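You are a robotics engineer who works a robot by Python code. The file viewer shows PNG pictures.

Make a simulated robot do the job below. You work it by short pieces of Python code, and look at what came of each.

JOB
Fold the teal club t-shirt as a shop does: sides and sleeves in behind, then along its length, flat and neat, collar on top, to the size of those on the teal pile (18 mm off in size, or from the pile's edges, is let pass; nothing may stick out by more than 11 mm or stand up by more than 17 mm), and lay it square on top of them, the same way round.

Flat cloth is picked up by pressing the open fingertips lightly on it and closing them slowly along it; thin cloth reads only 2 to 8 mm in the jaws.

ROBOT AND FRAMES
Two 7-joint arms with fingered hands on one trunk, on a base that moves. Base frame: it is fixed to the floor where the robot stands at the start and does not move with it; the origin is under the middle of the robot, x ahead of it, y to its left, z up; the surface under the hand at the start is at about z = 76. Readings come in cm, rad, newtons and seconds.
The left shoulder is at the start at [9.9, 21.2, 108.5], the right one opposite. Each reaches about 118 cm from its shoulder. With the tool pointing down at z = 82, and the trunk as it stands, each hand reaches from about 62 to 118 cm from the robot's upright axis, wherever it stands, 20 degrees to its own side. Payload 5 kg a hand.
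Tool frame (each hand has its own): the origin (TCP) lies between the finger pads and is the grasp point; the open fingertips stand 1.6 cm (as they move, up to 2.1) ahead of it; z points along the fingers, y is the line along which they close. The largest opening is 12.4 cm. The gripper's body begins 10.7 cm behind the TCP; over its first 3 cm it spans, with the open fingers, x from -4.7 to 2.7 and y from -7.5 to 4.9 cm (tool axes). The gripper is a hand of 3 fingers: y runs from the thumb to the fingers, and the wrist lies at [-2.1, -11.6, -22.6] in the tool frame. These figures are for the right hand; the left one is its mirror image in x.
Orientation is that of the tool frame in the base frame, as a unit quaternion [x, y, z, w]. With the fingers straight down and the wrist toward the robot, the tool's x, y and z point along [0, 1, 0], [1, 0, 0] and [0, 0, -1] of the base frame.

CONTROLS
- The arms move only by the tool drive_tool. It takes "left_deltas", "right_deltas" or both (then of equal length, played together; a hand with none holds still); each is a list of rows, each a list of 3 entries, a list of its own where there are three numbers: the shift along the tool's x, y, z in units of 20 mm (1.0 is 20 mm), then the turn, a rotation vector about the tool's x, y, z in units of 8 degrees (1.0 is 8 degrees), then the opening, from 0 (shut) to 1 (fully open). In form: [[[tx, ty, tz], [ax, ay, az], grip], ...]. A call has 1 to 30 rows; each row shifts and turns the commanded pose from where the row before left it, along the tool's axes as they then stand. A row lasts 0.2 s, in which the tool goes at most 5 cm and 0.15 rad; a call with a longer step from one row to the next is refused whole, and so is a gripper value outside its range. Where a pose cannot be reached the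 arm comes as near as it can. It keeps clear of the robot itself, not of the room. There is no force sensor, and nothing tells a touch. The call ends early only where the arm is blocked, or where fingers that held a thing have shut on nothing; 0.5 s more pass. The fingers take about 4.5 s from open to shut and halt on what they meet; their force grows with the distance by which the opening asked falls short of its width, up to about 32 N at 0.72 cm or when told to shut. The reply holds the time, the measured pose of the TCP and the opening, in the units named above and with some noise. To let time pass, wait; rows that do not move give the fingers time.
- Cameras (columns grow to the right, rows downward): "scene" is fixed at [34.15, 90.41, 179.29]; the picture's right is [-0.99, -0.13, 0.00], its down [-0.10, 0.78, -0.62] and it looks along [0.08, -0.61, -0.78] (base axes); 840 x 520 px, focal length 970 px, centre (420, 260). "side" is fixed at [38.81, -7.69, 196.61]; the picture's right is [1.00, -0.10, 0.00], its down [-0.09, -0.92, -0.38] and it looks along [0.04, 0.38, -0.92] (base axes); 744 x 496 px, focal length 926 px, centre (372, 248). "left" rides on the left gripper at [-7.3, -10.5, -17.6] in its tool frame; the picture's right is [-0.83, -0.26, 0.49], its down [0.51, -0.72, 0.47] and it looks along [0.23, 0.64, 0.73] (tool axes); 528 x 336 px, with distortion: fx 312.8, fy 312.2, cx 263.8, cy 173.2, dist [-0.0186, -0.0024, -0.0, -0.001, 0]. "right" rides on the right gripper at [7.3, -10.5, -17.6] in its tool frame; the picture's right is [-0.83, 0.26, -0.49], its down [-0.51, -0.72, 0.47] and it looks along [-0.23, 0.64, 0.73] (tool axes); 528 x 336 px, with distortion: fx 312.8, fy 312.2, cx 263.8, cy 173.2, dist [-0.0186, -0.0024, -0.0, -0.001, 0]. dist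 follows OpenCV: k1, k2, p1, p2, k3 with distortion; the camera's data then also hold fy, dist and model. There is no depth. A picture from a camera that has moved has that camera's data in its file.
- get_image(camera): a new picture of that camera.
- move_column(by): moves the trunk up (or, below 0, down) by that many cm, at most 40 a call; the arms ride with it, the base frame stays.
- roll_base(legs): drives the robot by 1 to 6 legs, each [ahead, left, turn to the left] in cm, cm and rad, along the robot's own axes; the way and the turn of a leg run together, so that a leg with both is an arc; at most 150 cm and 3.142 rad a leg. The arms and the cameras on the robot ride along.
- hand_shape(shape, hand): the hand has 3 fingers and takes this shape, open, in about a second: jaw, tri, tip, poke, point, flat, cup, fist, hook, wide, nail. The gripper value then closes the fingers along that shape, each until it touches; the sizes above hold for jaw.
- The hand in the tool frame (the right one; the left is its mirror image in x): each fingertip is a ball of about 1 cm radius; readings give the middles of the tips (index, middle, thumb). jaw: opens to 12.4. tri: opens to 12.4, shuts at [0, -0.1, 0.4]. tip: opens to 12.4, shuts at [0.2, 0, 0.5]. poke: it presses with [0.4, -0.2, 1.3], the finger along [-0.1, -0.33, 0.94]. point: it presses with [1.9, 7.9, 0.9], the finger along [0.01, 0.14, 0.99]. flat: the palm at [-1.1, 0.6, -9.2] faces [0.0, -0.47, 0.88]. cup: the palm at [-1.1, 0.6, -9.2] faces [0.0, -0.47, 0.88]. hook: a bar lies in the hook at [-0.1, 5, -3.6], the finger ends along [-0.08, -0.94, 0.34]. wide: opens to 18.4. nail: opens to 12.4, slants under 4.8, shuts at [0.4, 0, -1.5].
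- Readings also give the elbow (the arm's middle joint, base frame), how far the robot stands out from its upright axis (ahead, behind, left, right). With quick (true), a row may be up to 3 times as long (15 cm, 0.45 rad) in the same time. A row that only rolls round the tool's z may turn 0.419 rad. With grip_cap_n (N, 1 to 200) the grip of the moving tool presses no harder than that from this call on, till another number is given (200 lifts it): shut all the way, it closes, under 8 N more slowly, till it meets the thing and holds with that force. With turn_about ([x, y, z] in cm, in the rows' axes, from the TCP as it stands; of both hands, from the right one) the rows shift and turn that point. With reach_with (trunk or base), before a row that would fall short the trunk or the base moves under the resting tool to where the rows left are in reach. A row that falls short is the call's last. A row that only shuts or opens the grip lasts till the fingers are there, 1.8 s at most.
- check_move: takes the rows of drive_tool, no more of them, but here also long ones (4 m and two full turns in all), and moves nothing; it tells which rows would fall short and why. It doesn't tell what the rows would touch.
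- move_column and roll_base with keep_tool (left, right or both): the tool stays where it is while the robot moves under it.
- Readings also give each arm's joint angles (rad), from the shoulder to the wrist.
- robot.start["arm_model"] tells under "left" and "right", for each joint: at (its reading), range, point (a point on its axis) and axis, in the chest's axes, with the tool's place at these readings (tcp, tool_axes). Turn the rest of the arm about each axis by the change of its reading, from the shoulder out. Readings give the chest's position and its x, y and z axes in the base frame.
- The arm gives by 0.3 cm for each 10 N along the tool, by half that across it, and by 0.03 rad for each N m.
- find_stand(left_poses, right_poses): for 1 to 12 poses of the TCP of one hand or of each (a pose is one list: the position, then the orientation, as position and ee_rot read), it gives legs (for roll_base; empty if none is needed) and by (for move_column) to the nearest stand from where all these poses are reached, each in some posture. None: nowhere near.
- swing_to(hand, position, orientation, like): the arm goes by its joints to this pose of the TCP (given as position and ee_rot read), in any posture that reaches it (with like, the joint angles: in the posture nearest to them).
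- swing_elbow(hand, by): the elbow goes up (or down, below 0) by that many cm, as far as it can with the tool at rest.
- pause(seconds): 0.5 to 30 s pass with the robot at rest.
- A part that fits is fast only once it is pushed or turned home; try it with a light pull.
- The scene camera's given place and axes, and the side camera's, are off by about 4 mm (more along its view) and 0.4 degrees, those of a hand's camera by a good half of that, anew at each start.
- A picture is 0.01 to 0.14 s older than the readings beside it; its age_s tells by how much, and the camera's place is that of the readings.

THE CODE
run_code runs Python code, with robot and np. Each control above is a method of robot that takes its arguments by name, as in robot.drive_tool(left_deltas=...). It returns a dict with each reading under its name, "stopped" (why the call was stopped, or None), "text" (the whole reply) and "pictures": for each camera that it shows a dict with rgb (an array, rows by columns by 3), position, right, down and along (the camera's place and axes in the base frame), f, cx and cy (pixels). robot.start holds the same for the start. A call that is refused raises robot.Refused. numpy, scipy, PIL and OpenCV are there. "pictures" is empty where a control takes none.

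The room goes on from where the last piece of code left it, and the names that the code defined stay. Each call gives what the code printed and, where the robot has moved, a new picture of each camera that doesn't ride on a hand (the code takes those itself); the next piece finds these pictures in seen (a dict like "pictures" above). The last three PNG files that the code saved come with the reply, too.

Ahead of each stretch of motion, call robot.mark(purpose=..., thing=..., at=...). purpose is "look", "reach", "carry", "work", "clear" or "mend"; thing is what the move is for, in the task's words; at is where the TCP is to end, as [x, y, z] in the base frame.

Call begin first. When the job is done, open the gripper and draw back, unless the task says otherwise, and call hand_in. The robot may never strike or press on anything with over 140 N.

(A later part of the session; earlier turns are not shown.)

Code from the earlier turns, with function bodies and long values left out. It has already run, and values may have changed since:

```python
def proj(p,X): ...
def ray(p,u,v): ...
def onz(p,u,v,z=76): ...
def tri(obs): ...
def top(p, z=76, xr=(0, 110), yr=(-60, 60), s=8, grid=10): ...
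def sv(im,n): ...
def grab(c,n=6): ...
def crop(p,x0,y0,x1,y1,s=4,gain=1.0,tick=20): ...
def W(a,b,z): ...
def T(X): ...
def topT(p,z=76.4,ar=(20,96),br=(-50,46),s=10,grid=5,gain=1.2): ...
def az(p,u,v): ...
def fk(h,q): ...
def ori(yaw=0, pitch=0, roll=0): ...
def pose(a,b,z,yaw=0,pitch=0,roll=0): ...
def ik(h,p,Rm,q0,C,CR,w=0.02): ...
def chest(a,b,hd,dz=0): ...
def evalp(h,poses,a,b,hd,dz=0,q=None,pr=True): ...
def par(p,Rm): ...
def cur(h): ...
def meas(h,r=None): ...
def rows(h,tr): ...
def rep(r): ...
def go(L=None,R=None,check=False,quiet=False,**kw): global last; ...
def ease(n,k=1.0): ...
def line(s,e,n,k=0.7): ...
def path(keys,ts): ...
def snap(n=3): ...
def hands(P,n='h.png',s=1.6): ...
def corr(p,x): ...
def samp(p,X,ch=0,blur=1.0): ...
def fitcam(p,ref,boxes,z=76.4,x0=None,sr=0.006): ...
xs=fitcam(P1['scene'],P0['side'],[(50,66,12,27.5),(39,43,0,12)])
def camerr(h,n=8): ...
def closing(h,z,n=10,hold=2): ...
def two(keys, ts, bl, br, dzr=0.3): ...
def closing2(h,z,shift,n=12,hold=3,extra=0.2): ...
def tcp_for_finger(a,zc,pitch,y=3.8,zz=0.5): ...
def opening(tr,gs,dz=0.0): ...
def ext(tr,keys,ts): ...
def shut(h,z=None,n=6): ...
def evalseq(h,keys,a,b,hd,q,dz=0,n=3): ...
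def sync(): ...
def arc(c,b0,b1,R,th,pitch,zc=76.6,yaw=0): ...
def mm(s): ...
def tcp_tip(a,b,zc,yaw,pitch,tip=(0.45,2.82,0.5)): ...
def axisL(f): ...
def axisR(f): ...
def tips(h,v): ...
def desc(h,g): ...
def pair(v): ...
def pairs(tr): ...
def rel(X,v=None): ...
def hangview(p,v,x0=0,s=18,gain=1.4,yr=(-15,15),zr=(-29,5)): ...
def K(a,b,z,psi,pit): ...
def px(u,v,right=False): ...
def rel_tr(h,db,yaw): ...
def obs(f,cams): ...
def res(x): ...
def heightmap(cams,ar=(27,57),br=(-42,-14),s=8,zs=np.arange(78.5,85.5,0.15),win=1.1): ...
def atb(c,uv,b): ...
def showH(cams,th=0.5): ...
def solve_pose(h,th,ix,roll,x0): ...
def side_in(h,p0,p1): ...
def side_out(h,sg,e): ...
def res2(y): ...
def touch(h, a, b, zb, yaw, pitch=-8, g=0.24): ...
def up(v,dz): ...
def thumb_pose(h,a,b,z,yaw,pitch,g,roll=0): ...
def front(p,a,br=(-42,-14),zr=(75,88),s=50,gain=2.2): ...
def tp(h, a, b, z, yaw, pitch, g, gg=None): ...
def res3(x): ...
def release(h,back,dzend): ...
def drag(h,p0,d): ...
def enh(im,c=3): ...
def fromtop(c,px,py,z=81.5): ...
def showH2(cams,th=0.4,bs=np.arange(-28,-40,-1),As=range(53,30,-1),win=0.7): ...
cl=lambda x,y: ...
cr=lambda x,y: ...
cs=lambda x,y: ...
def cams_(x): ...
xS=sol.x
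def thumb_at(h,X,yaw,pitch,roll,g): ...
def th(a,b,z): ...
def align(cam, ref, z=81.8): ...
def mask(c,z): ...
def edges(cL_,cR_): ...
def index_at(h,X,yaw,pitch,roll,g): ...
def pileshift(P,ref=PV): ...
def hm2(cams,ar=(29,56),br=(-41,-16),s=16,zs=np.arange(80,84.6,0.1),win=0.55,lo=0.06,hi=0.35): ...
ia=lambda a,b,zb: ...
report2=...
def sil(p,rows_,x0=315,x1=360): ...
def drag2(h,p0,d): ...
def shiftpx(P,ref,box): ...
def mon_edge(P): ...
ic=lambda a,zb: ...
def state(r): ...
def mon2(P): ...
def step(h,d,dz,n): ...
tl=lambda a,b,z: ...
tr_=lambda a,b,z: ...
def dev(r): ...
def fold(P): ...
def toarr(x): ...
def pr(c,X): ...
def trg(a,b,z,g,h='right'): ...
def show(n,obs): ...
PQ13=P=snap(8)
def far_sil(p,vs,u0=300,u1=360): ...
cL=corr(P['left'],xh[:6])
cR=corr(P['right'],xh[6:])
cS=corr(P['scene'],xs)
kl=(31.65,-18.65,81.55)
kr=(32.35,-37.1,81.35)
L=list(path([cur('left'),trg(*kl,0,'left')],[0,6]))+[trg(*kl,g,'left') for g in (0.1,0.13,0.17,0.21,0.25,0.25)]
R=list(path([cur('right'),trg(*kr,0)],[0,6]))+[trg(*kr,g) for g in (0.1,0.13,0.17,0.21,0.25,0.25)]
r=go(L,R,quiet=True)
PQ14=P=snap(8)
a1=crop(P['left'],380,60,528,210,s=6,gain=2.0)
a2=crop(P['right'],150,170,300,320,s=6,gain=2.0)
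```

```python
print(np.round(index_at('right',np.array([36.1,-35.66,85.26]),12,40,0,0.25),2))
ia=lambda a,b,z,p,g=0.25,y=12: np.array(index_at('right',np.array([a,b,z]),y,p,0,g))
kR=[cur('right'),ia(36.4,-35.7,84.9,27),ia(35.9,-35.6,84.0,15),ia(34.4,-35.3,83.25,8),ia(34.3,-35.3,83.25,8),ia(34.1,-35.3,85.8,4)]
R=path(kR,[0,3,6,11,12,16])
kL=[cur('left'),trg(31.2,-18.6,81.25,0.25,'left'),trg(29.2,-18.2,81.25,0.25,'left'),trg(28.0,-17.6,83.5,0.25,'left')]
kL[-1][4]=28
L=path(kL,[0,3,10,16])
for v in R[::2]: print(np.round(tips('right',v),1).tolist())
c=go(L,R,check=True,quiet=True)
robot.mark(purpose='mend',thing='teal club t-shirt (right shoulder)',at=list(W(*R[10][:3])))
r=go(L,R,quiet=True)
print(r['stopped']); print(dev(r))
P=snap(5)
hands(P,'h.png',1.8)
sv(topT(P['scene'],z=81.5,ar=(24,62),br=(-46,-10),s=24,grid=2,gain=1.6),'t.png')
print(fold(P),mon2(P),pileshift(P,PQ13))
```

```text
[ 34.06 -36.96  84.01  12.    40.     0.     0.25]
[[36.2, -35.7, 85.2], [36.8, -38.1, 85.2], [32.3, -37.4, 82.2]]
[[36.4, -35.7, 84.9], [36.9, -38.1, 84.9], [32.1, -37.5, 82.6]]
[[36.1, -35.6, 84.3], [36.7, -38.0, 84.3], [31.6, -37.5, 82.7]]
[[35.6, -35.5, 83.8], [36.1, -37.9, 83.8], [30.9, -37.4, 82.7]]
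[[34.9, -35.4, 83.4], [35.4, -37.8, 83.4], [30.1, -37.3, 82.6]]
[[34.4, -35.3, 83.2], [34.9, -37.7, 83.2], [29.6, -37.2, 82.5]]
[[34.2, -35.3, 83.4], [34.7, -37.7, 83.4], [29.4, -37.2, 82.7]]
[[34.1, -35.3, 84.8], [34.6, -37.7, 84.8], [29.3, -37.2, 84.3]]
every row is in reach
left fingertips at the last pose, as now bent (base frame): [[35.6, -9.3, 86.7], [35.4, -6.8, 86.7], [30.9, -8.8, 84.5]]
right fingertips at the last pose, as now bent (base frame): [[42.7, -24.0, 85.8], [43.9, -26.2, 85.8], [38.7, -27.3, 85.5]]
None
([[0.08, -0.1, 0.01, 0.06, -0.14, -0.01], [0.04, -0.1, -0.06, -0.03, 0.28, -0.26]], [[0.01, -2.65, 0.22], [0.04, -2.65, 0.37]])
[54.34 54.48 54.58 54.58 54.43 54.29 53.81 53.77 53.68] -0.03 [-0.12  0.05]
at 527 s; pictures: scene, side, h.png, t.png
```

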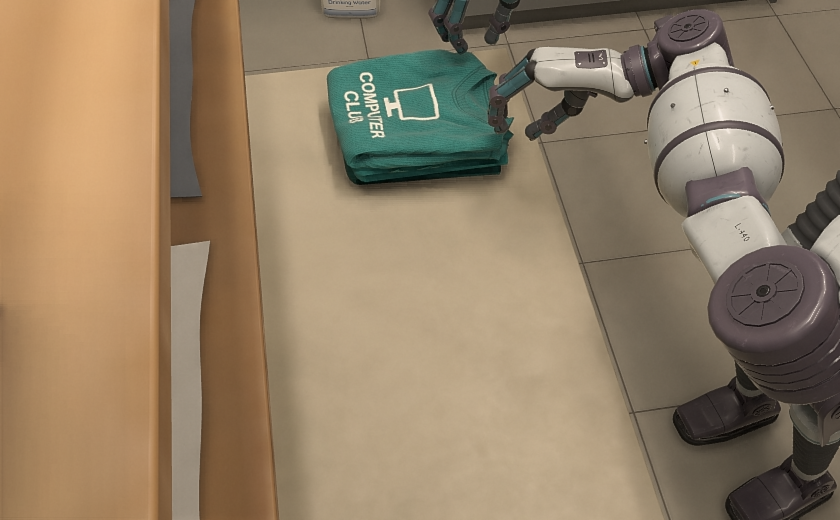

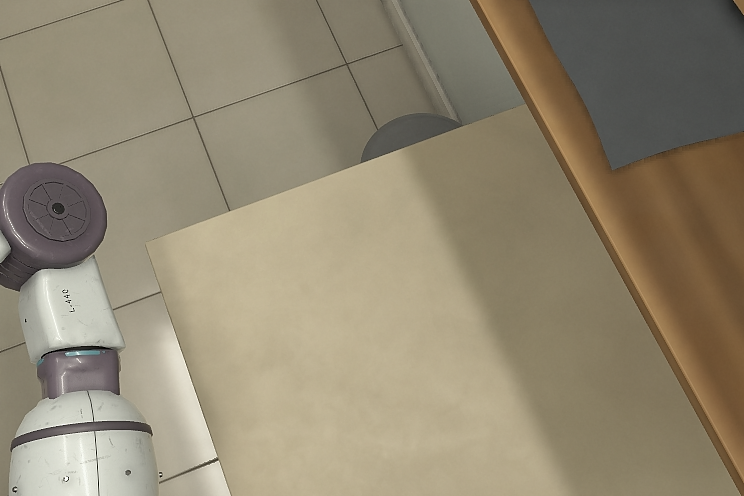

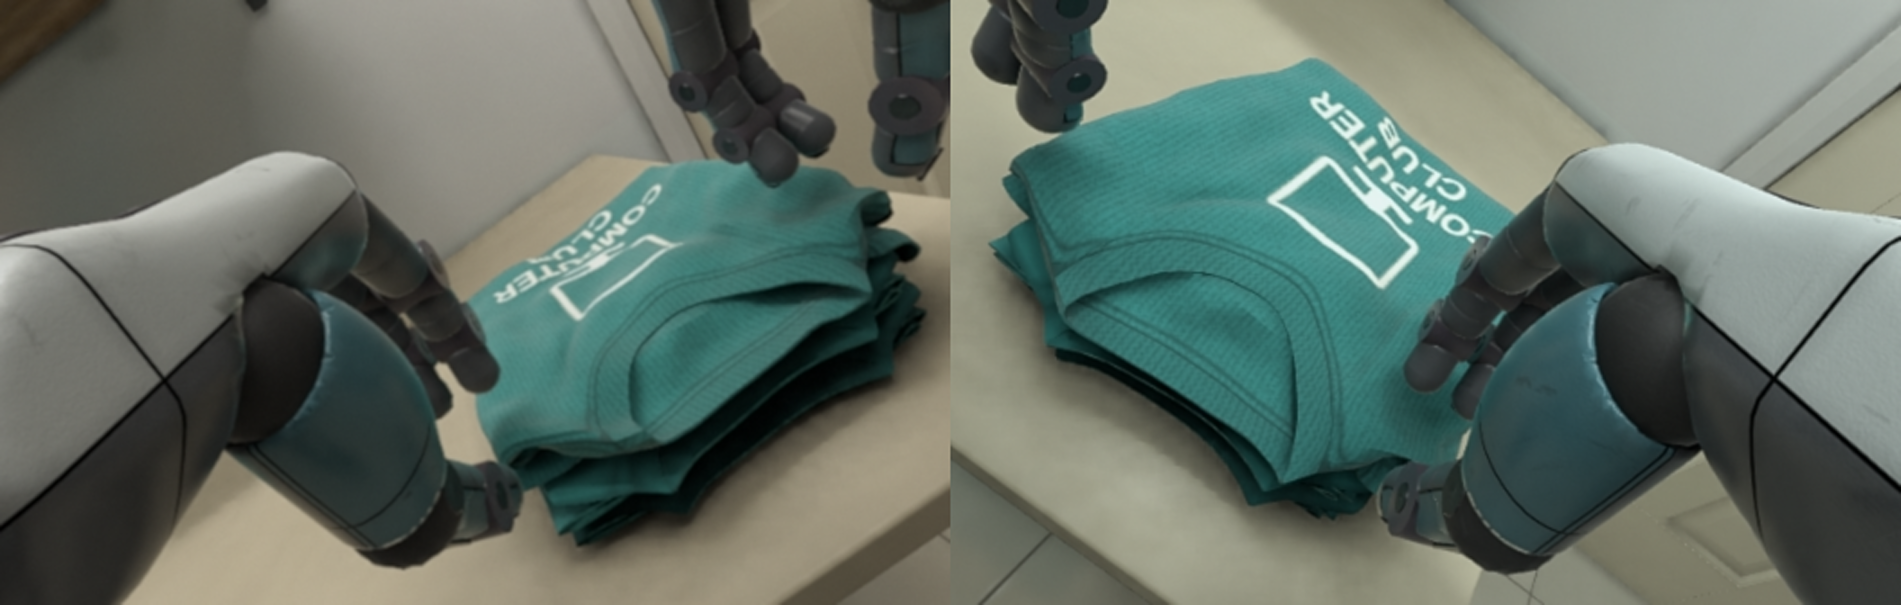

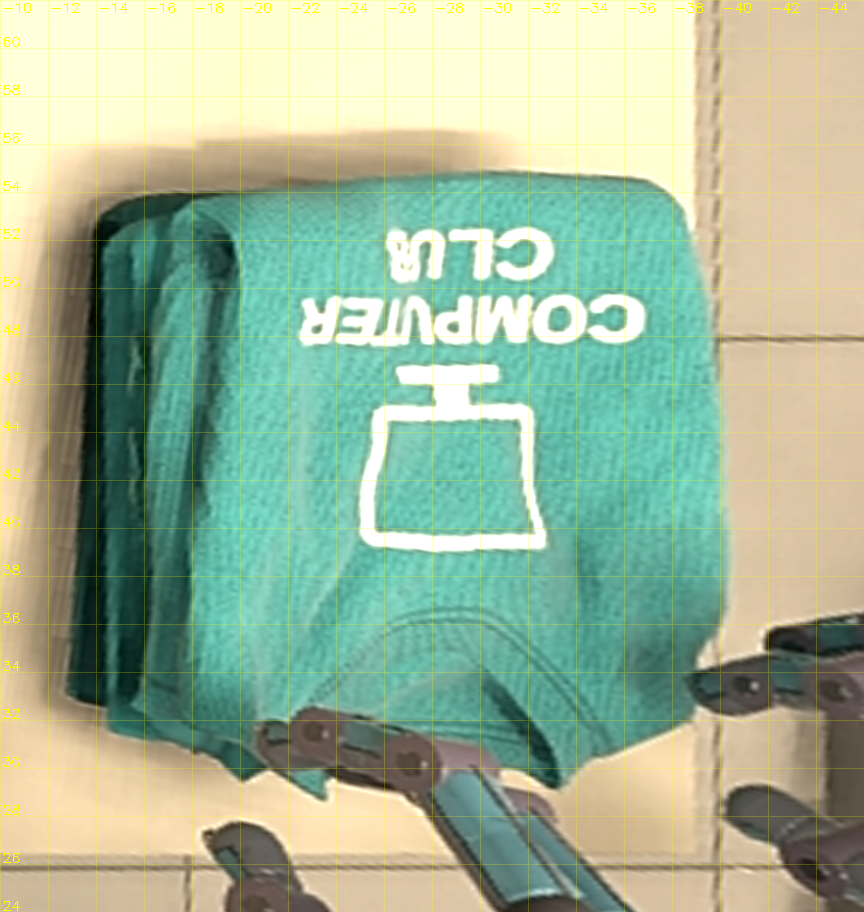

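```python
vL=np.array([33.5,-14,98,-14,-12,0,0.25]); vR=np.array([35.5,-41.5,98,12,-14,0,0.25])
sL=cur('left'); sR=cur('right')
mL=np.array([31.0,-16.3,91,-13,10,0,0.25]); mR=np.array([33.3,-38.3,91.5,12,-4,0,0.25])
L=path([sL,mL,vL],[0,5,11]); R=path([sR,mR,vR],[0,5,11])
c=go(L,R,check=True,quiet=True)
robot.mark(purpose='clear',thing='teal club t-shirt',at=list(W(*vL[:3])))
r=go(L,R,quiet=True); print(r['stopped'])
PR1=P=snap(8)
hands(P,'h.png',1.8)
sv(topT(P['scene'],z=81.5,ar=(24,62),br=(-46,-10),s=24,grid=2,gain=1.6),'t.png')
print(fold(P),mon2(P))
```

```text
every row is in reach
left fingertips at the last pose, as now bent (base frame): [[38.6, -4.7, 97.1], [38.5, -2.2, 97.1], [33.6, -4.0, 98.3]]
right fingertips at the last pose, as now bent (base frame): [[47.5, -27.7, 96.9], [48.7, -29.9, 96.9], [43.6, -30.8, 98.2]]
None
[54.35 54.48 54.58 54.58 54.43 54.29 53.83 53.78 53.68] -0.03
at 530 s; pictures: scene, side, h.png, t.png
```

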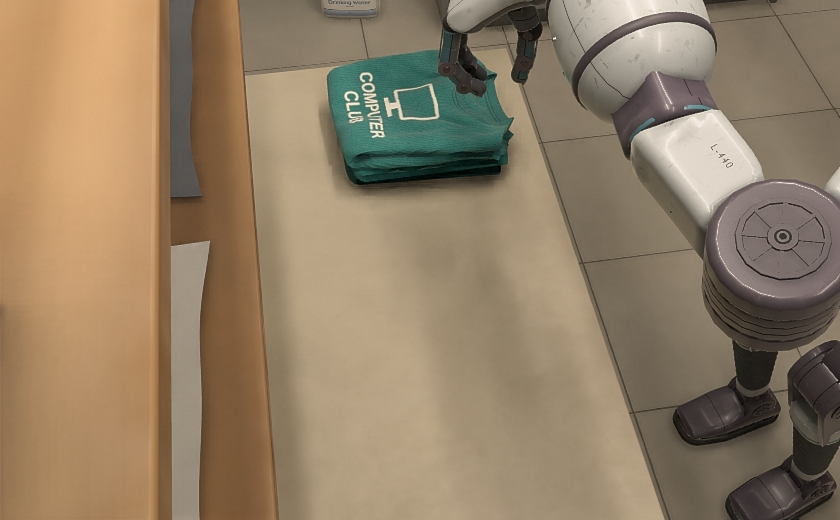

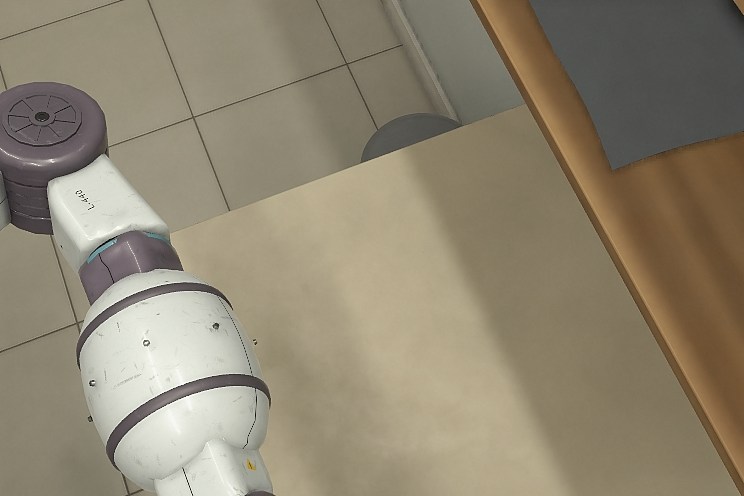

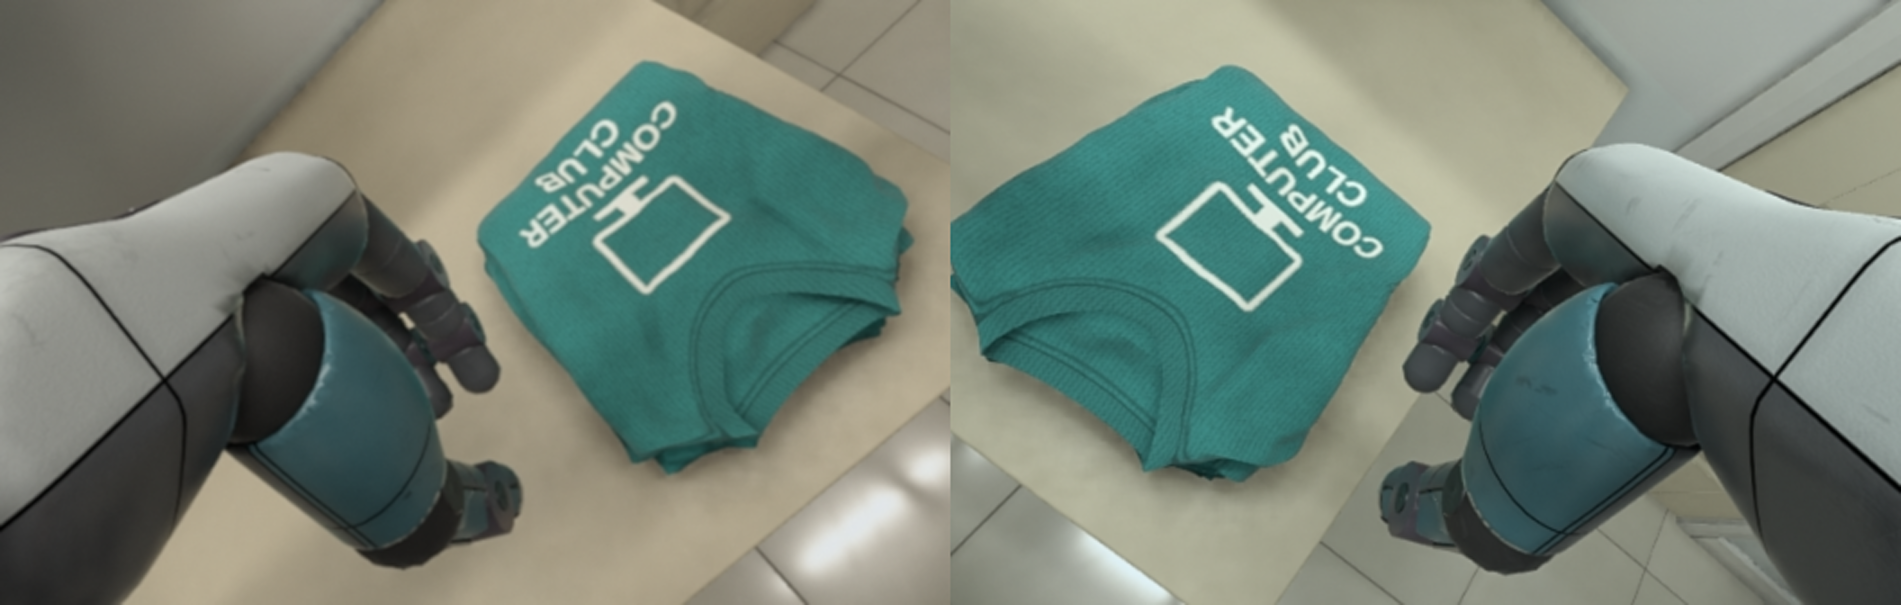

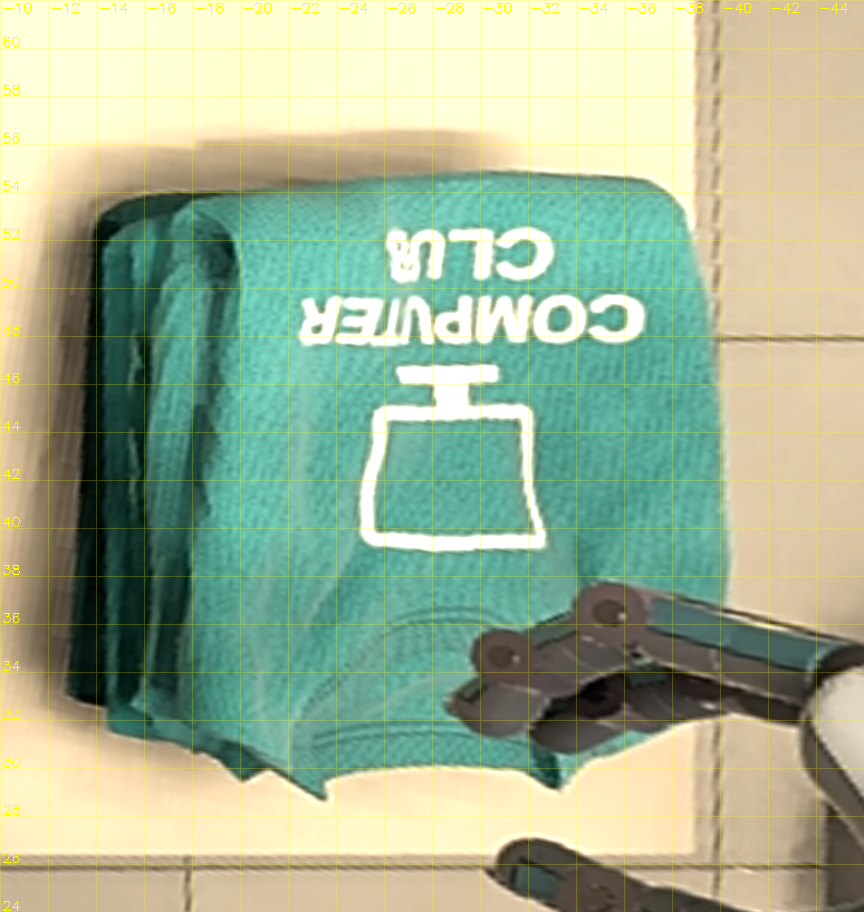

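```python
cL=corr(P['left'],xS[:6]); cR=corr(P['right'],xS[6:]); cS=corr(P['scene'],xs)
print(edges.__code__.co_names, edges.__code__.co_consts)
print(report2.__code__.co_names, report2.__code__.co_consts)
e=edges(cL,cR); print(e)
o=hm2([cL,cR]); print(type(o), [getattr(x,'shape',None) for x in o] if isinstance(o,(tuple,list)) else o.shape)
```

```text
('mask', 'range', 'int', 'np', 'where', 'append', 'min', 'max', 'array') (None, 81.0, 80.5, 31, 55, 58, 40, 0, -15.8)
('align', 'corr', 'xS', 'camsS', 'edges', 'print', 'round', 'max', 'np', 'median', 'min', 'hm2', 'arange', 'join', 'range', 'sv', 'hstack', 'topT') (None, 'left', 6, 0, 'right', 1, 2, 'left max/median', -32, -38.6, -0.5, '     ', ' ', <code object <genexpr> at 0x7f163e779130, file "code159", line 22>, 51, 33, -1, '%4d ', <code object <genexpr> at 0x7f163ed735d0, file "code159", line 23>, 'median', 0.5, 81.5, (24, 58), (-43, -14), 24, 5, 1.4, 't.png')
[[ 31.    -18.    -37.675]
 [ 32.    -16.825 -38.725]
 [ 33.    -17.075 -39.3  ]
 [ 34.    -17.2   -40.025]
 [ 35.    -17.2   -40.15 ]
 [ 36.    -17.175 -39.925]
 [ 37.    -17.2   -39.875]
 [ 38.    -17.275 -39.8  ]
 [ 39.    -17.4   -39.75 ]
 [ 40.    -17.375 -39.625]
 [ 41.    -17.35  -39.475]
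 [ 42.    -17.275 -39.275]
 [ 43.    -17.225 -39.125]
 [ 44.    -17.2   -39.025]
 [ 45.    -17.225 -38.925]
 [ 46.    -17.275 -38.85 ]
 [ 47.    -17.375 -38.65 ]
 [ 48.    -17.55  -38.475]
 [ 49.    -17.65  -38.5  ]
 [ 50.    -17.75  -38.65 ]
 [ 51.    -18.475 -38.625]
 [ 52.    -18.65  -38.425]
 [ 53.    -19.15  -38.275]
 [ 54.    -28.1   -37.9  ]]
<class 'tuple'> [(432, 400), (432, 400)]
at 530 s; pictures: none, as the robot has not moved
```

```python
def hprint(o,ar=(29,56),br=(-41,-16),s=16,thr=0.45):
    Z,C=o
    bs=np.arange(-17,-41,-1.0)
    print('     '+' '.join('%4d'%b for b in bs))
    vals=[]
    for a in range(54,29,-1):
        row=[]
        for b in bs:
            i=int((ar[1]-a)*s); j=int((br[1]-b)*s)
            z=Z[i,j]; c=C[i,j]
            row.append('%4.1f'%(z-80) if c>thr else '   .')
            if c>thr: vals.append(z)
        print('%4d '%a+' '.join(row))
    print('median',np.median(vals),'max',np.max(vals), 'p97',np.percentile(vals,97))
print(o[0].min(),o[0].max(),o[1].min(),o[1].max())
hprint(o)
sv(np.hstack([np.array(topT(c,z=81.8,ar=(26,57),br=(-43,-14),s=28,grid=2,gain=1.7)) for c in (cL,cR)]),'t.png')
```

```text
80.0 84.49999999999974 0.0 0.9713493
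      -17  -18  -19  -20  -21  -22  -23  -24  -25  -26  -27  -28  -29  -30  -31  -32  -33  -34  -35  -36  -37  -38  -39  -40
  54    .    .    .    .    .    .    .    .    .    .    .  0.7  0.7  0.8  0.9  0.8    .    .  1.2    .    .    .    .    .
  53    .    .    .    .  1.6    .    .    .    .    .  0.9  0.8  0.8  0.8  1.1  1.2  1.4  1.4  1.5  1.6  1.7    .    .    .
  52    .    .    .  1.9  1.9  2.0  2.0  2.0    .    .    .    .    .    .    .    .  1.4  1.4  1.6  1.6  1.8    .    .    .
  51    .    .    .  1.9  1.9  2.0  2.0  2.0  2.0    .    .    .  0.6    .    .    .  1.3  1.3  1.4  1.6  1.9  1.8    .    .
  50    .    .  1.4  1.8  1.9  1.9  2.1  2.0    .    .    .    .  0.6    .    .    .  1.2  1.3  1.5  1.7  2.0  2.0    .    .
  49    .    .  1.5  1.8  1.9    .    .    .    .    .    .    .    .    .    .    .    .  3.6  3.1  2.0  2.2  2.2    .    .
  48    .    .  1.6  1.9  2.0    .  1.1  0.9    .    .    .    .    .    .    .    .    .    .  1.3  2.1  2.4    .    .    .
  47    .  1.5  1.7  2.0  2.0  1.6  1.5  1.4  1.3  1.2    .    .    .    .  0.8  0.9  1.1  1.3  1.9  2.2  2.5    .    .    .
  46    .  1.7  1.7  2.1  2.0  1.6  1.5  1.5  1.4  1.4    .    .    .    .  0.9  1.0  1.1  1.4  2.0  2.2  2.5  2.6    .    .
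  45    .    .  2.1  2.2  2.1  1.7  1.6  1.7    .    .    .    .    .    .    .  1.1  1.1  1.5  1.9  2.2  2.6  2.7    .    .
  44    .    .    .  2.3  2.1  1.7  1.7  1.7    .  1.5  1.3  1.2  1.2  1.3  1.4    .  1.0  1.6  1.8  2.1  2.6  2.7    .    .
  43    .    .  2.3  2.4  2.2  1.7  1.7  1.7    .  1.4  1.2  1.2  1.3  1.5  1.5    .  1.2  1.6  1.8  2.1  2.5  2.6    .    .
  42    .    .  2.3  2.3  2.2  1.7  1.7  1.7    .  1.3  1.3  1.3  1.5  1.6  1.6    .  1.2  1.5  1.7  2.3  2.5  2.6    .    .
  41    .  1.5  2.3  2.3  2.2  1.8  1.8  1.7    .  1.4  1.5  1.6  1.6  1.8  1.8    .  1.2  1.5  2.1  2.4  2.5  2.6    .    .
  40    .  1.5  2.3  2.3  2.2  1.9  1.8  1.7    .  1.9  1.7  1.8  1.8  1.9    .    .  1.4  1.6  2.1  2.3  2.4  2.5    .    .
  39    .  2.3  2.4  2.3  2.1  2.0  1.9  1.7  1.9  2.0  2.0  1.9  2.0  2.1  2.1  1.9  1.7  1.8  2.0  2.1  2.2  2.3  2.3    .
  38    .  2.4  2.3  2.2  2.1  2.0  1.9  1.9  2.0  2.0  1.9  1.9  2.0  2.1  2.1  2.0  1.8  2.0  2.0  2.1  2.2  2.3  2.3    .
  37    .  2.3  2.3  2.1  2.0  1.9  1.8  1.9  1.9  1.8  1.7  1.9  1.9  1.9  1.9  1.9  1.9  2.0  2.2  2.1  2.3  2.3  2.2    .
  36    .  2.3  2.2  1.9  1.9  1.8  1.9  1.9  1.7  1.6  1.5  1.6  1.8  1.7  1.7  1.7  1.8  2.0  2.2  2.1  2.1  2.1    .    .
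  35    .  2.3  2.3  1.9  1.8  1.8  1.9  1.9  1.7  1.5  1.4  1.3  1.4  1.5  1.5  1.6  1.7  2.1  2.3  2.0  2.0    .    .    .
  34    .  2.6  2.5  1.9  1.8  1.8  1.8  1.9  1.7  1.4  1.3  1.1  1.0  1.2  1.3  1.6  1.8  2.2  2.3  2.1  2.1    .  1.3    .
  33    .  2.7  2.7  1.9  1.8  1.7  1.7  1.6  1.5  1.3  1.1  0.9  0.1  1.2  1.2  1.3  1.9  2.1  2.4  2.4  0.9  2.0    .    .
  32    .    .  2.8  2.1  1.7  1.5  1.4  1.1  1.4  0.1  0.1  0.0  0.0  0.0  1.1  1.3  1.6  2.1  2.2  1.5  1.4  0.3    .    .
  31    .    .  1.5  1.6  1.7  1.5  0.9  0.8  0.8  0.0  0.0  0.0  0.0  0.0  0.0  1.3  1.4  1.9  2.0  1.7    .    .    .    .
  30    .    .    .    .  1.6  1.4  1.1  1.1  1.0  0.0  0.0  0.0  0.0  0.0  0.1  1.4  1.3  1.3    .    .    .    .    .    .
median 81.7999999999999 max 83.5999999999998 p97 82.59999999999985
at 530 s; pictures: t.png
```

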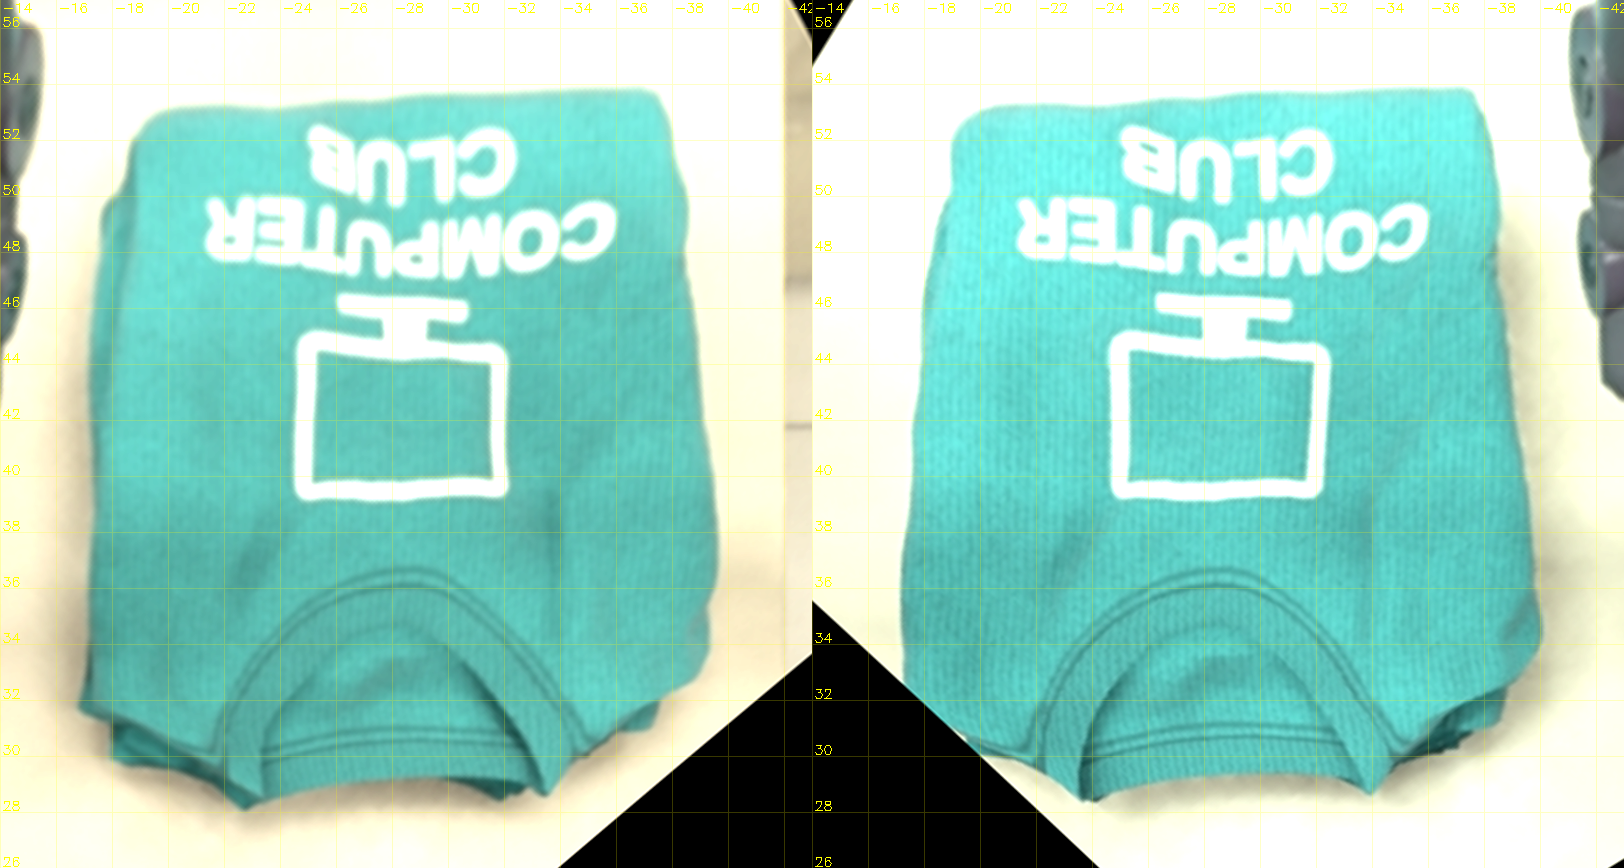

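```python
camsR1=(cL,cR,cS); eR1=e.copy(); oR1=o
at=35.4
kR=[cur('right'),th(at,-43.3,87.5),th(at,-42.3,81.5),th(at,-41.6,80.15),th(at,-40.4,80.25),th(at,-39.55,80.75),th(at,-38.5,80.95),th(at,-37.5,81.05)]
R=path(kR,[0,7,11,13,16,19,22,25])
for v in kR: print(np.round(v,1), np.round(tips('right',v),1).tolist())
c=go(None,R,check=True,quiet=True)
```

```text
[ 35.5 -41.5  98.   12.  -14.   -0.    0.2] [[37.6, -40.2, 96.9], [38.1, -42.6, 96.9], [32.9, -42.0, 98.1]]
[ 38.3 -45.1  88.3 -30.   -4.   28.    0.4] [[41.8, -46.0, 88.1], [40.6, -47.8, 86.9], [35.4, -43.2, 88.2]]
[ 38.3 -44.1  82.3 -30.   -4.   28.    0.4] [[41.8, -45.0, 82.1], [40.6, -46.8, 80.9], [35.4, -42.2, 82.2]]
[ 38.3 -43.4  81.  -30.   -4.   28.    0.4] [[41.8, -44.3, 80.7], [40.6, -46.1, 79.6], [35.4, -41.4, 80.8]]
[ 38.3 -42.2  81.1 -30.   -4.   28.    0.4] [[41.8, -43.1, 80.8], [40.6, -44.9, 79.7], [35.4, -40.2, 80.9]]
[ 38.3 -41.4  81.6 -30.   -4.   28.    0.4] [[41.8, -42.2, 81.3], [40.6, -44.1, 80.2], [35.4, -39.4, 81.4]]
[ 38.3 -40.3  81.8 -30.   -4.   28.    0.4] [[41.8, -41.2, 81.5], [40.6, -43.0, 80.4], [35.4, -38.4, 81.6]]
[ 38.3 -39.3  81.9 -30.   -4.   28.    0.4] [[41.8, -40.2, 81.6], [40.6, -42.0, 80.5], [35.4, -37.4, 81.7]]
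every row is in reach
right fingertips at the last pose, as now bent (base frame): [[50.6, -26.3, 81.7], [50.1, -28.4, 80.6], [45.5, -25.9, 81.7]]
at 530 s; pictures: scene, side
```

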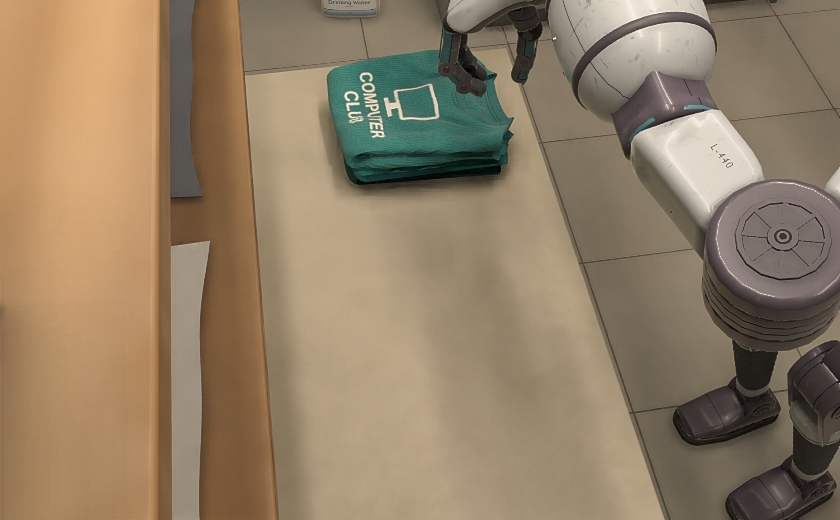

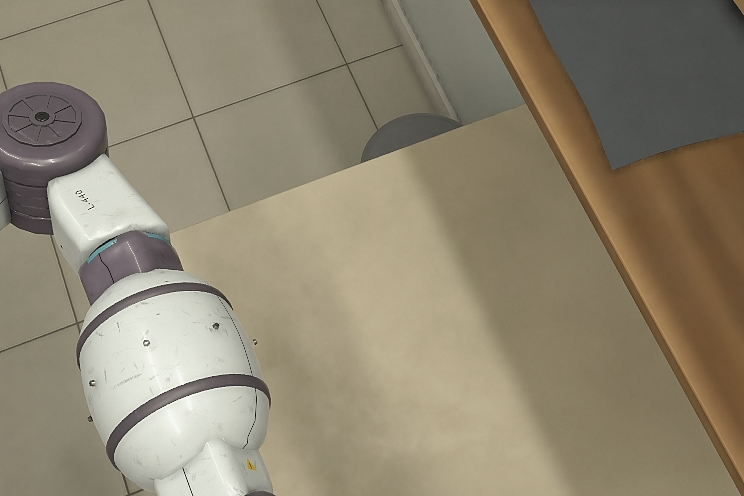

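```python
R1=path(kR[:4],[0,7,11,13])
robot.mark(purpose='reach',thing='teal club t-shirt (right edge)',at=list(W(*R1[-1][:3])))
r=go(None,R1,quiet=True); print(r['stopped'],dev(r))
PR2=P=snap(8)
hands(P,'h.png',1.8)
sv(crop(P['right'],60,120,360,336,s=5,gain=2.0),'c.png')
```

```text
Traceback (most recent call last):
  File "code211", line 4, in <module>
    r=go(None,R1,quiet=True); print(r['stopped'],dev(r))
  File "code9", line 33, in go
    r=robot.drive_tool(**args,**kw); last=r
Refused: row 1 steps farther than a row can; nothing moved
at 530 s; pictures: scene, side
```

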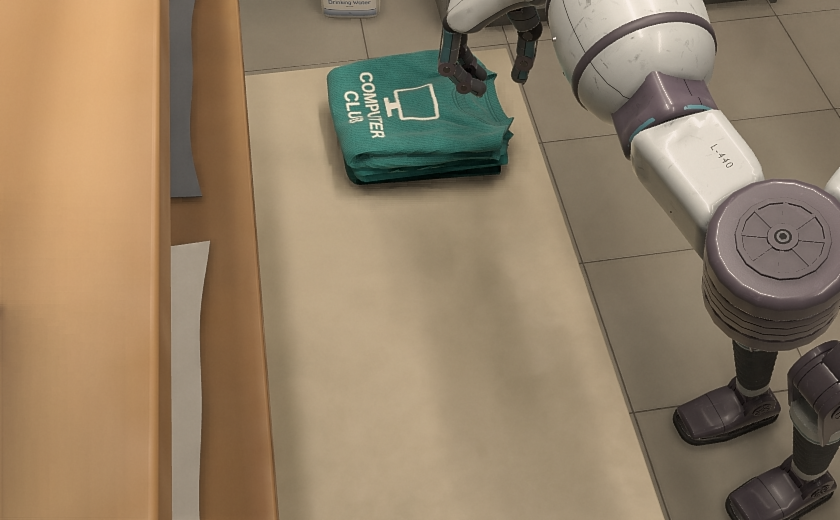

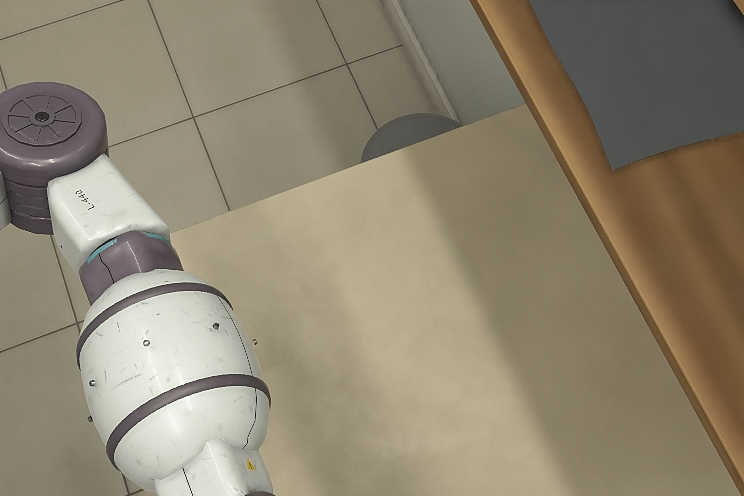

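```python
R1=path(kR[:4],[0,11,15,17])
robot.mark(purpose='reach',thing='teal club t-shirt (right edge)',at=list(W(*R1[-1][:3])))
r=go(None,R1,quiet=True); print(r['stopped'],dev(r))
PR2=P=snap(8)
hands(P,'h.png',1.8)
sv(crop(P['right'],60,120,360,336,s=5,gain=2.0),'c.png')
```

```text
Traceback (most recent call last):
  File "code212", line 4, in <module>
    r=go(None,R1,quiet=True); print(r['stopped'],dev(r))
  File "code9", line 33, in go
    r=robot.drive_tool(**args,**kw); last=r
Refused: row 1 steps farther than a row can; nothing moved
at 530 s; pictures: scene, side
```

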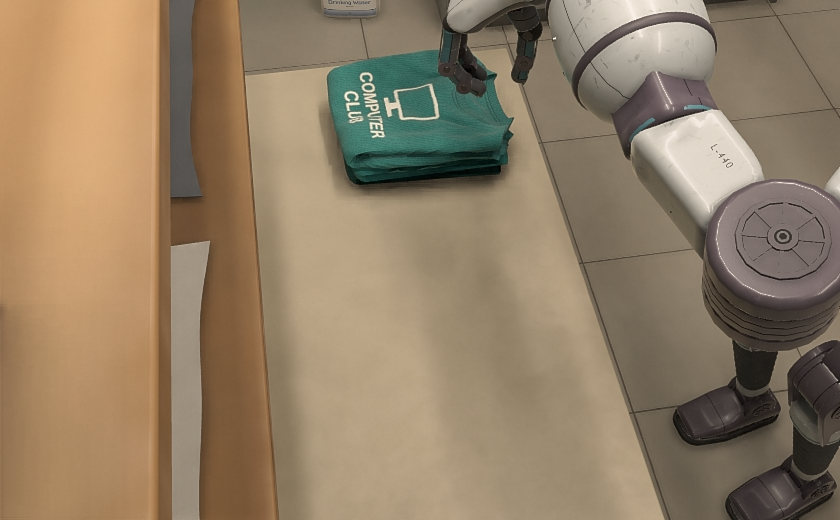

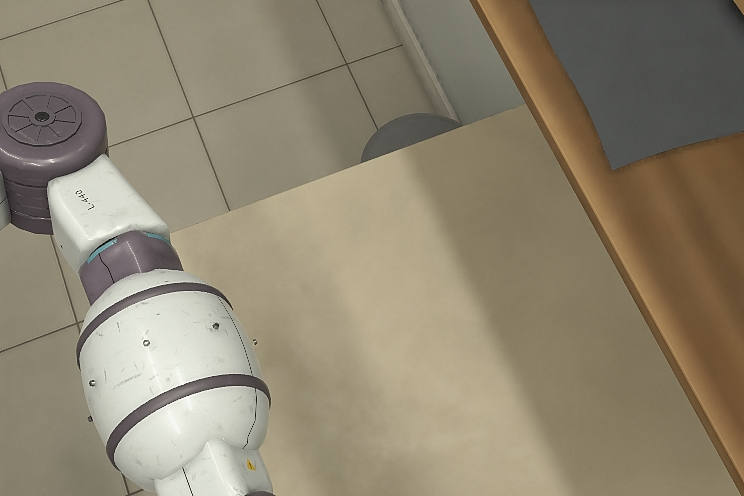

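```python
print(np.round(cur('right'),2)); print(np.round(np.array(R1),2))
```

```text
[ 35.5  -41.5   98.    12.   -14.    -0.     0.25]
[[ 35.93 -42.21  97.52   5.55 -12.46   4.3    0.27]
 [ 36.33 -42.82  96.94  -0.52 -11.02   8.35   0.29]
 [ 36.71 -43.36  96.26  -6.17  -9.67  12.11   0.31]
 [ 37.05 -43.81  95.48 -11.34  -8.44  15.56   0.33]
 [ 37.36 -44.18  94.63 -15.99  -7.34  18.66   0.35]
 [ 37.63 -44.49  93.71 -20.06  -6.37  21.37   0.36]
 [ 37.86 -44.73  92.73 -23.5   -5.55  23.67   0.38]
 [ 38.04 -44.91  91.69 -26.27  -4.89  25.51   0.39]
 [ 38.18 -45.03  90.61 -28.31  -4.4   26.87   0.39]
 [ 38.26 -45.1   89.49 -29.57  -4.1   27.71   0.4 ]
 [ 38.29 -45.12  88.35 -30.    -4.    28.     0.4 ]
 [ 38.29 -45.02  86.93 -30.    -4.    28.     0.4 ]
 [ 38.29 -44.77  85.22 -30.    -4.    28.     0.4 ]
 [ 38.29 -44.44  83.57 -30.    -4.    28.     0.4 ]
 [ 38.29 -44.12  82.35 -30.    -4.    28.     0.4 ]
 [ 38.29 -43.79  81.55 -30.    -4.    28.     0.4 ]
 [ 38.29 -43.42  81.   -30.    -4.    28.     0.4 ]]
at 530 s; pictures: none, as the robot has not moved
```

```python
k0=np.array(kR[0]); k1=np.array(kR[1])
R1=path([k0,k0+0.05*(k1-k0),k0+0.55*(k1-k0),k1,kR[2],kR[3]],[0,1,5,10,14,16])
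print(np.round(np.abs(np.diff(np.array([k0]+list(R1)),axis=0)).max(0),2))
robot.mark(purpose='reach',thing='teal club t-shirt (right edge)',at=list(W(*R1[-1][:3])))
r=go(None,R1,quiet=True); print(r['stopped'],dev(r))
PR2=P=snap(8)
hands(P,'h.png',1.8)
sv(crop(P['right'],60,120,360,336,s=5,gain=2.0),'c.png')
```

```text
[0.4  0.52 1.71 6.08 1.45 4.05 0.02]
None ([[0.09, -0.17, 0.08, 0.24, 0.06, 0.06], [0.03, -0.09, -0.02, -0.1, 0.3, 0.09]], [[0.01, -2.65, 0.22], [-0.07, -3.46, 0.38]])
at 534 s; pictures: scene, side, h.png, c.png
```

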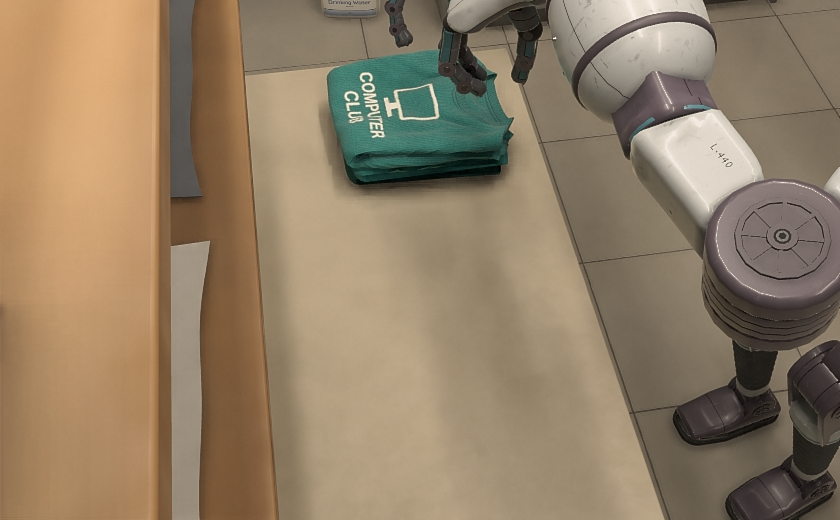

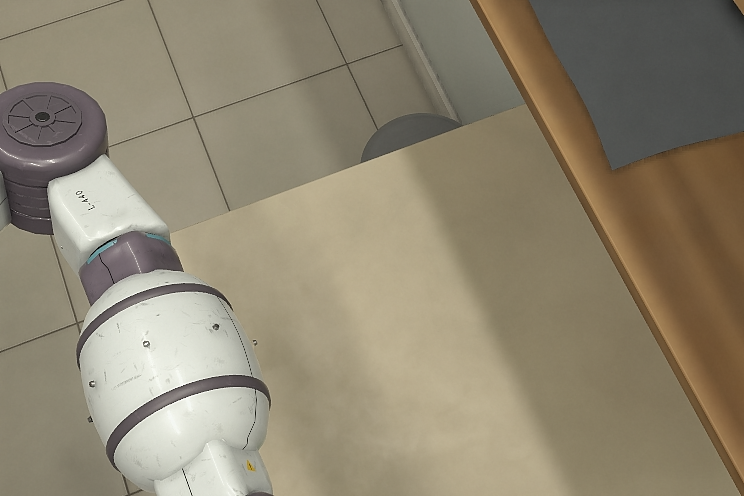

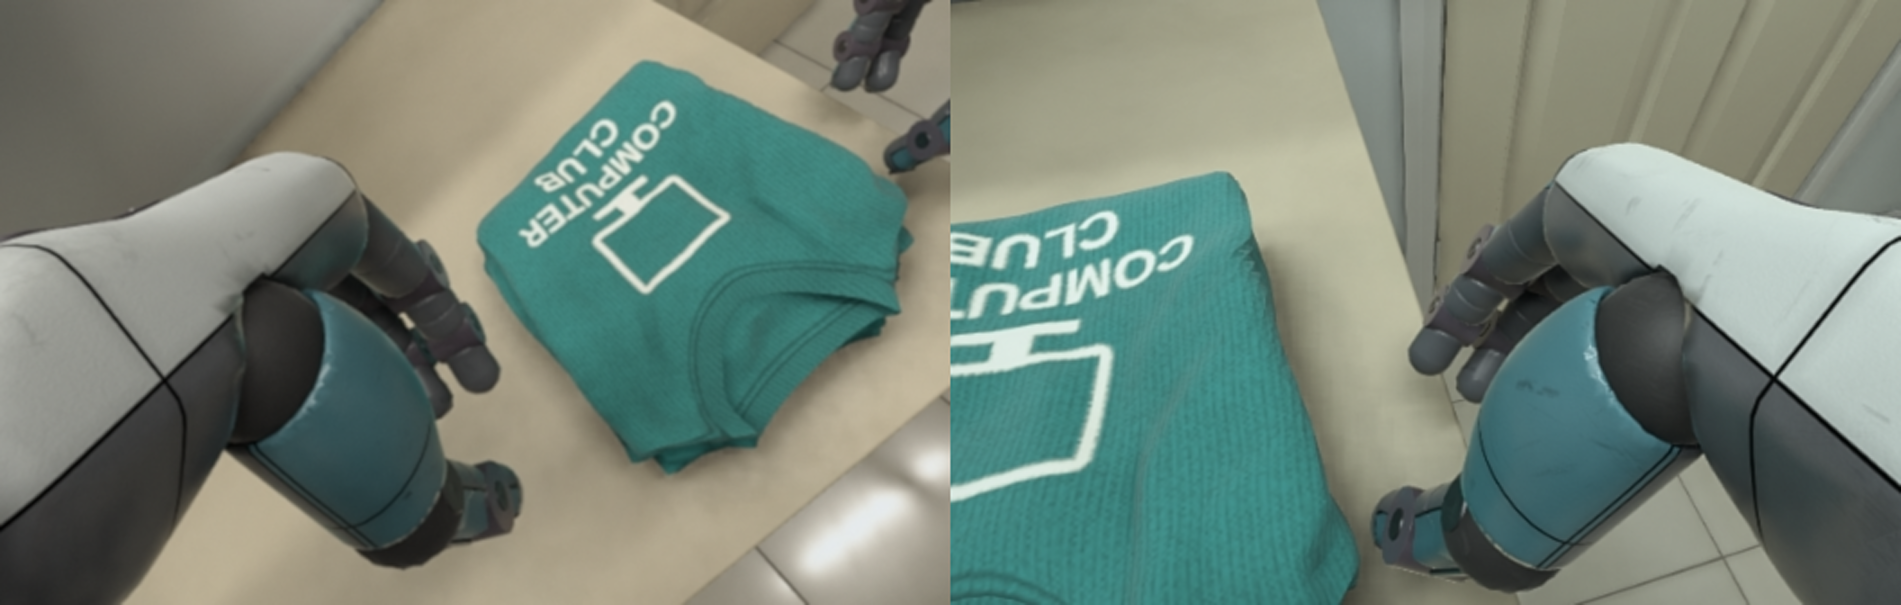

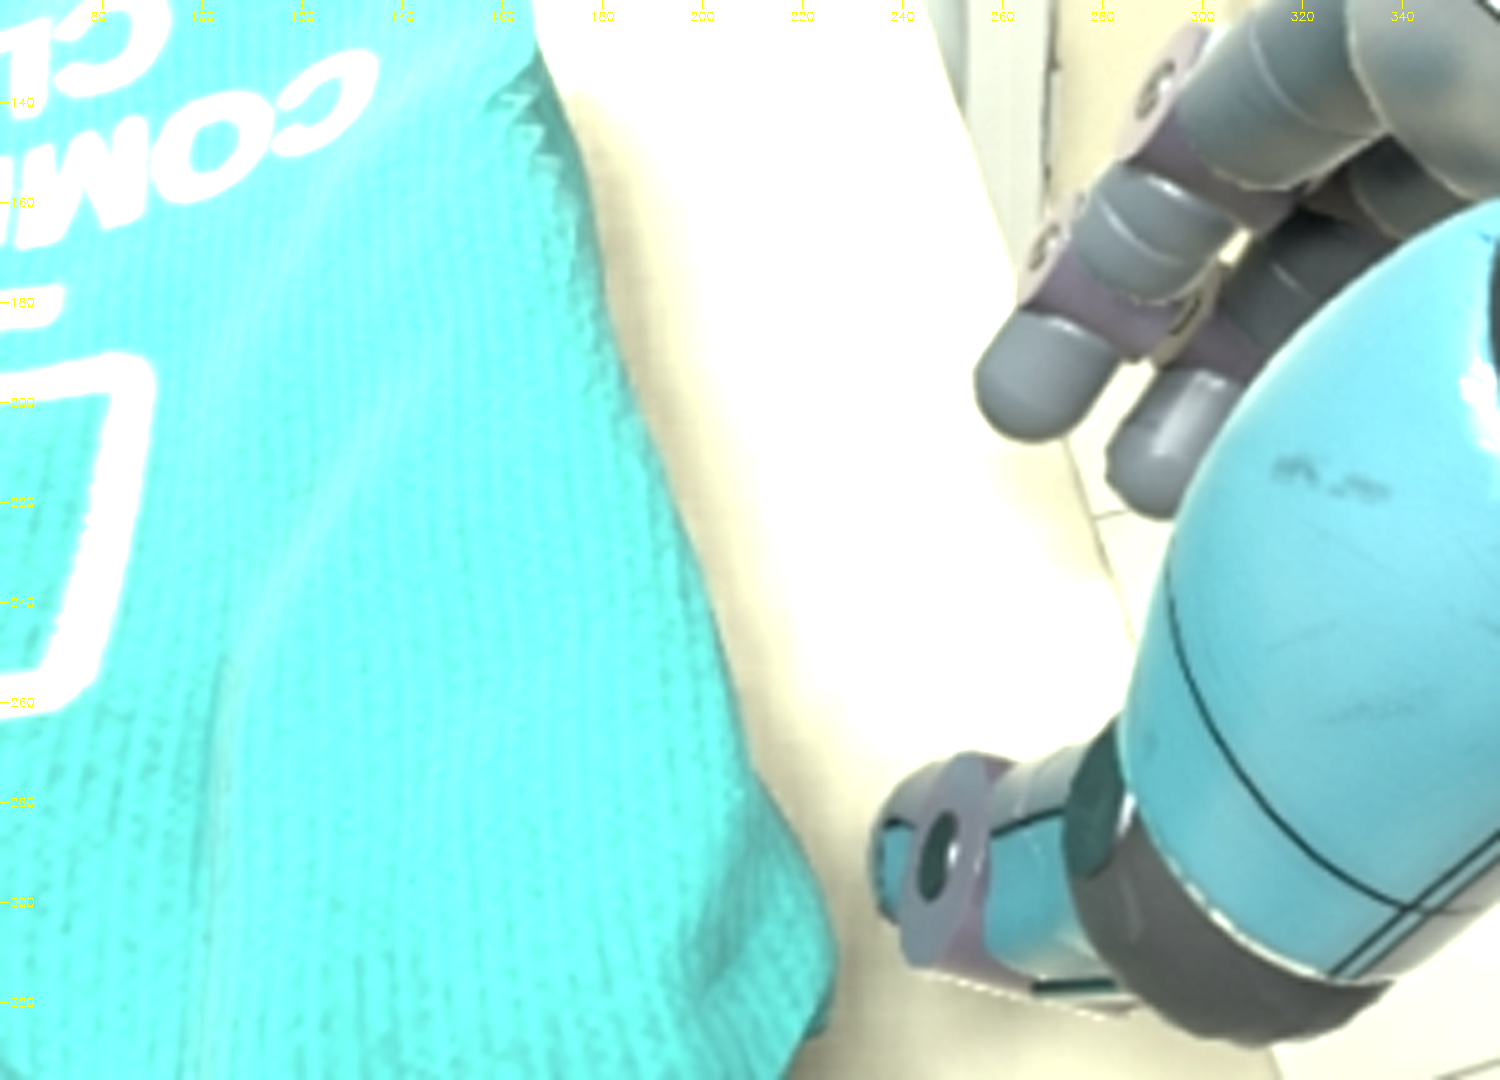

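```python
at=35.1
R2=path([cur('right'),th(35.2,-40.4,80.2),th(at,-39.55,80.7),th(at,-38.5,80.95),th(at,-37.5,81.05)],[0,3,6,9,12])
robot.mark(purpose='work',thing='teal club t-shirt (right edge)',at=list(W(*R2[-1][:3])))
r=go(None,R2,quiet=True); print(r['stopped'],dev(r))
PR3=P=snap(5)
hands(P,'h.png',1.8)
print(pileshift(P,PR2),fold(P))
```

```text
None ([[0.09, -0.16, 0.08, 0.24, 0.06, 0.06], [0.0, -0.1, 0.06, -0.1, 0.3, 0.09]], [[0.01, -2.65, 0.22], [0.01, -3.58, 0.27]])
[-0.4   0.86] [54.26 54.43 54.55 54.61 54.48 54.36 53.91 53.91 53.81]
at 536 s; pictures: scene, side, h.png
```

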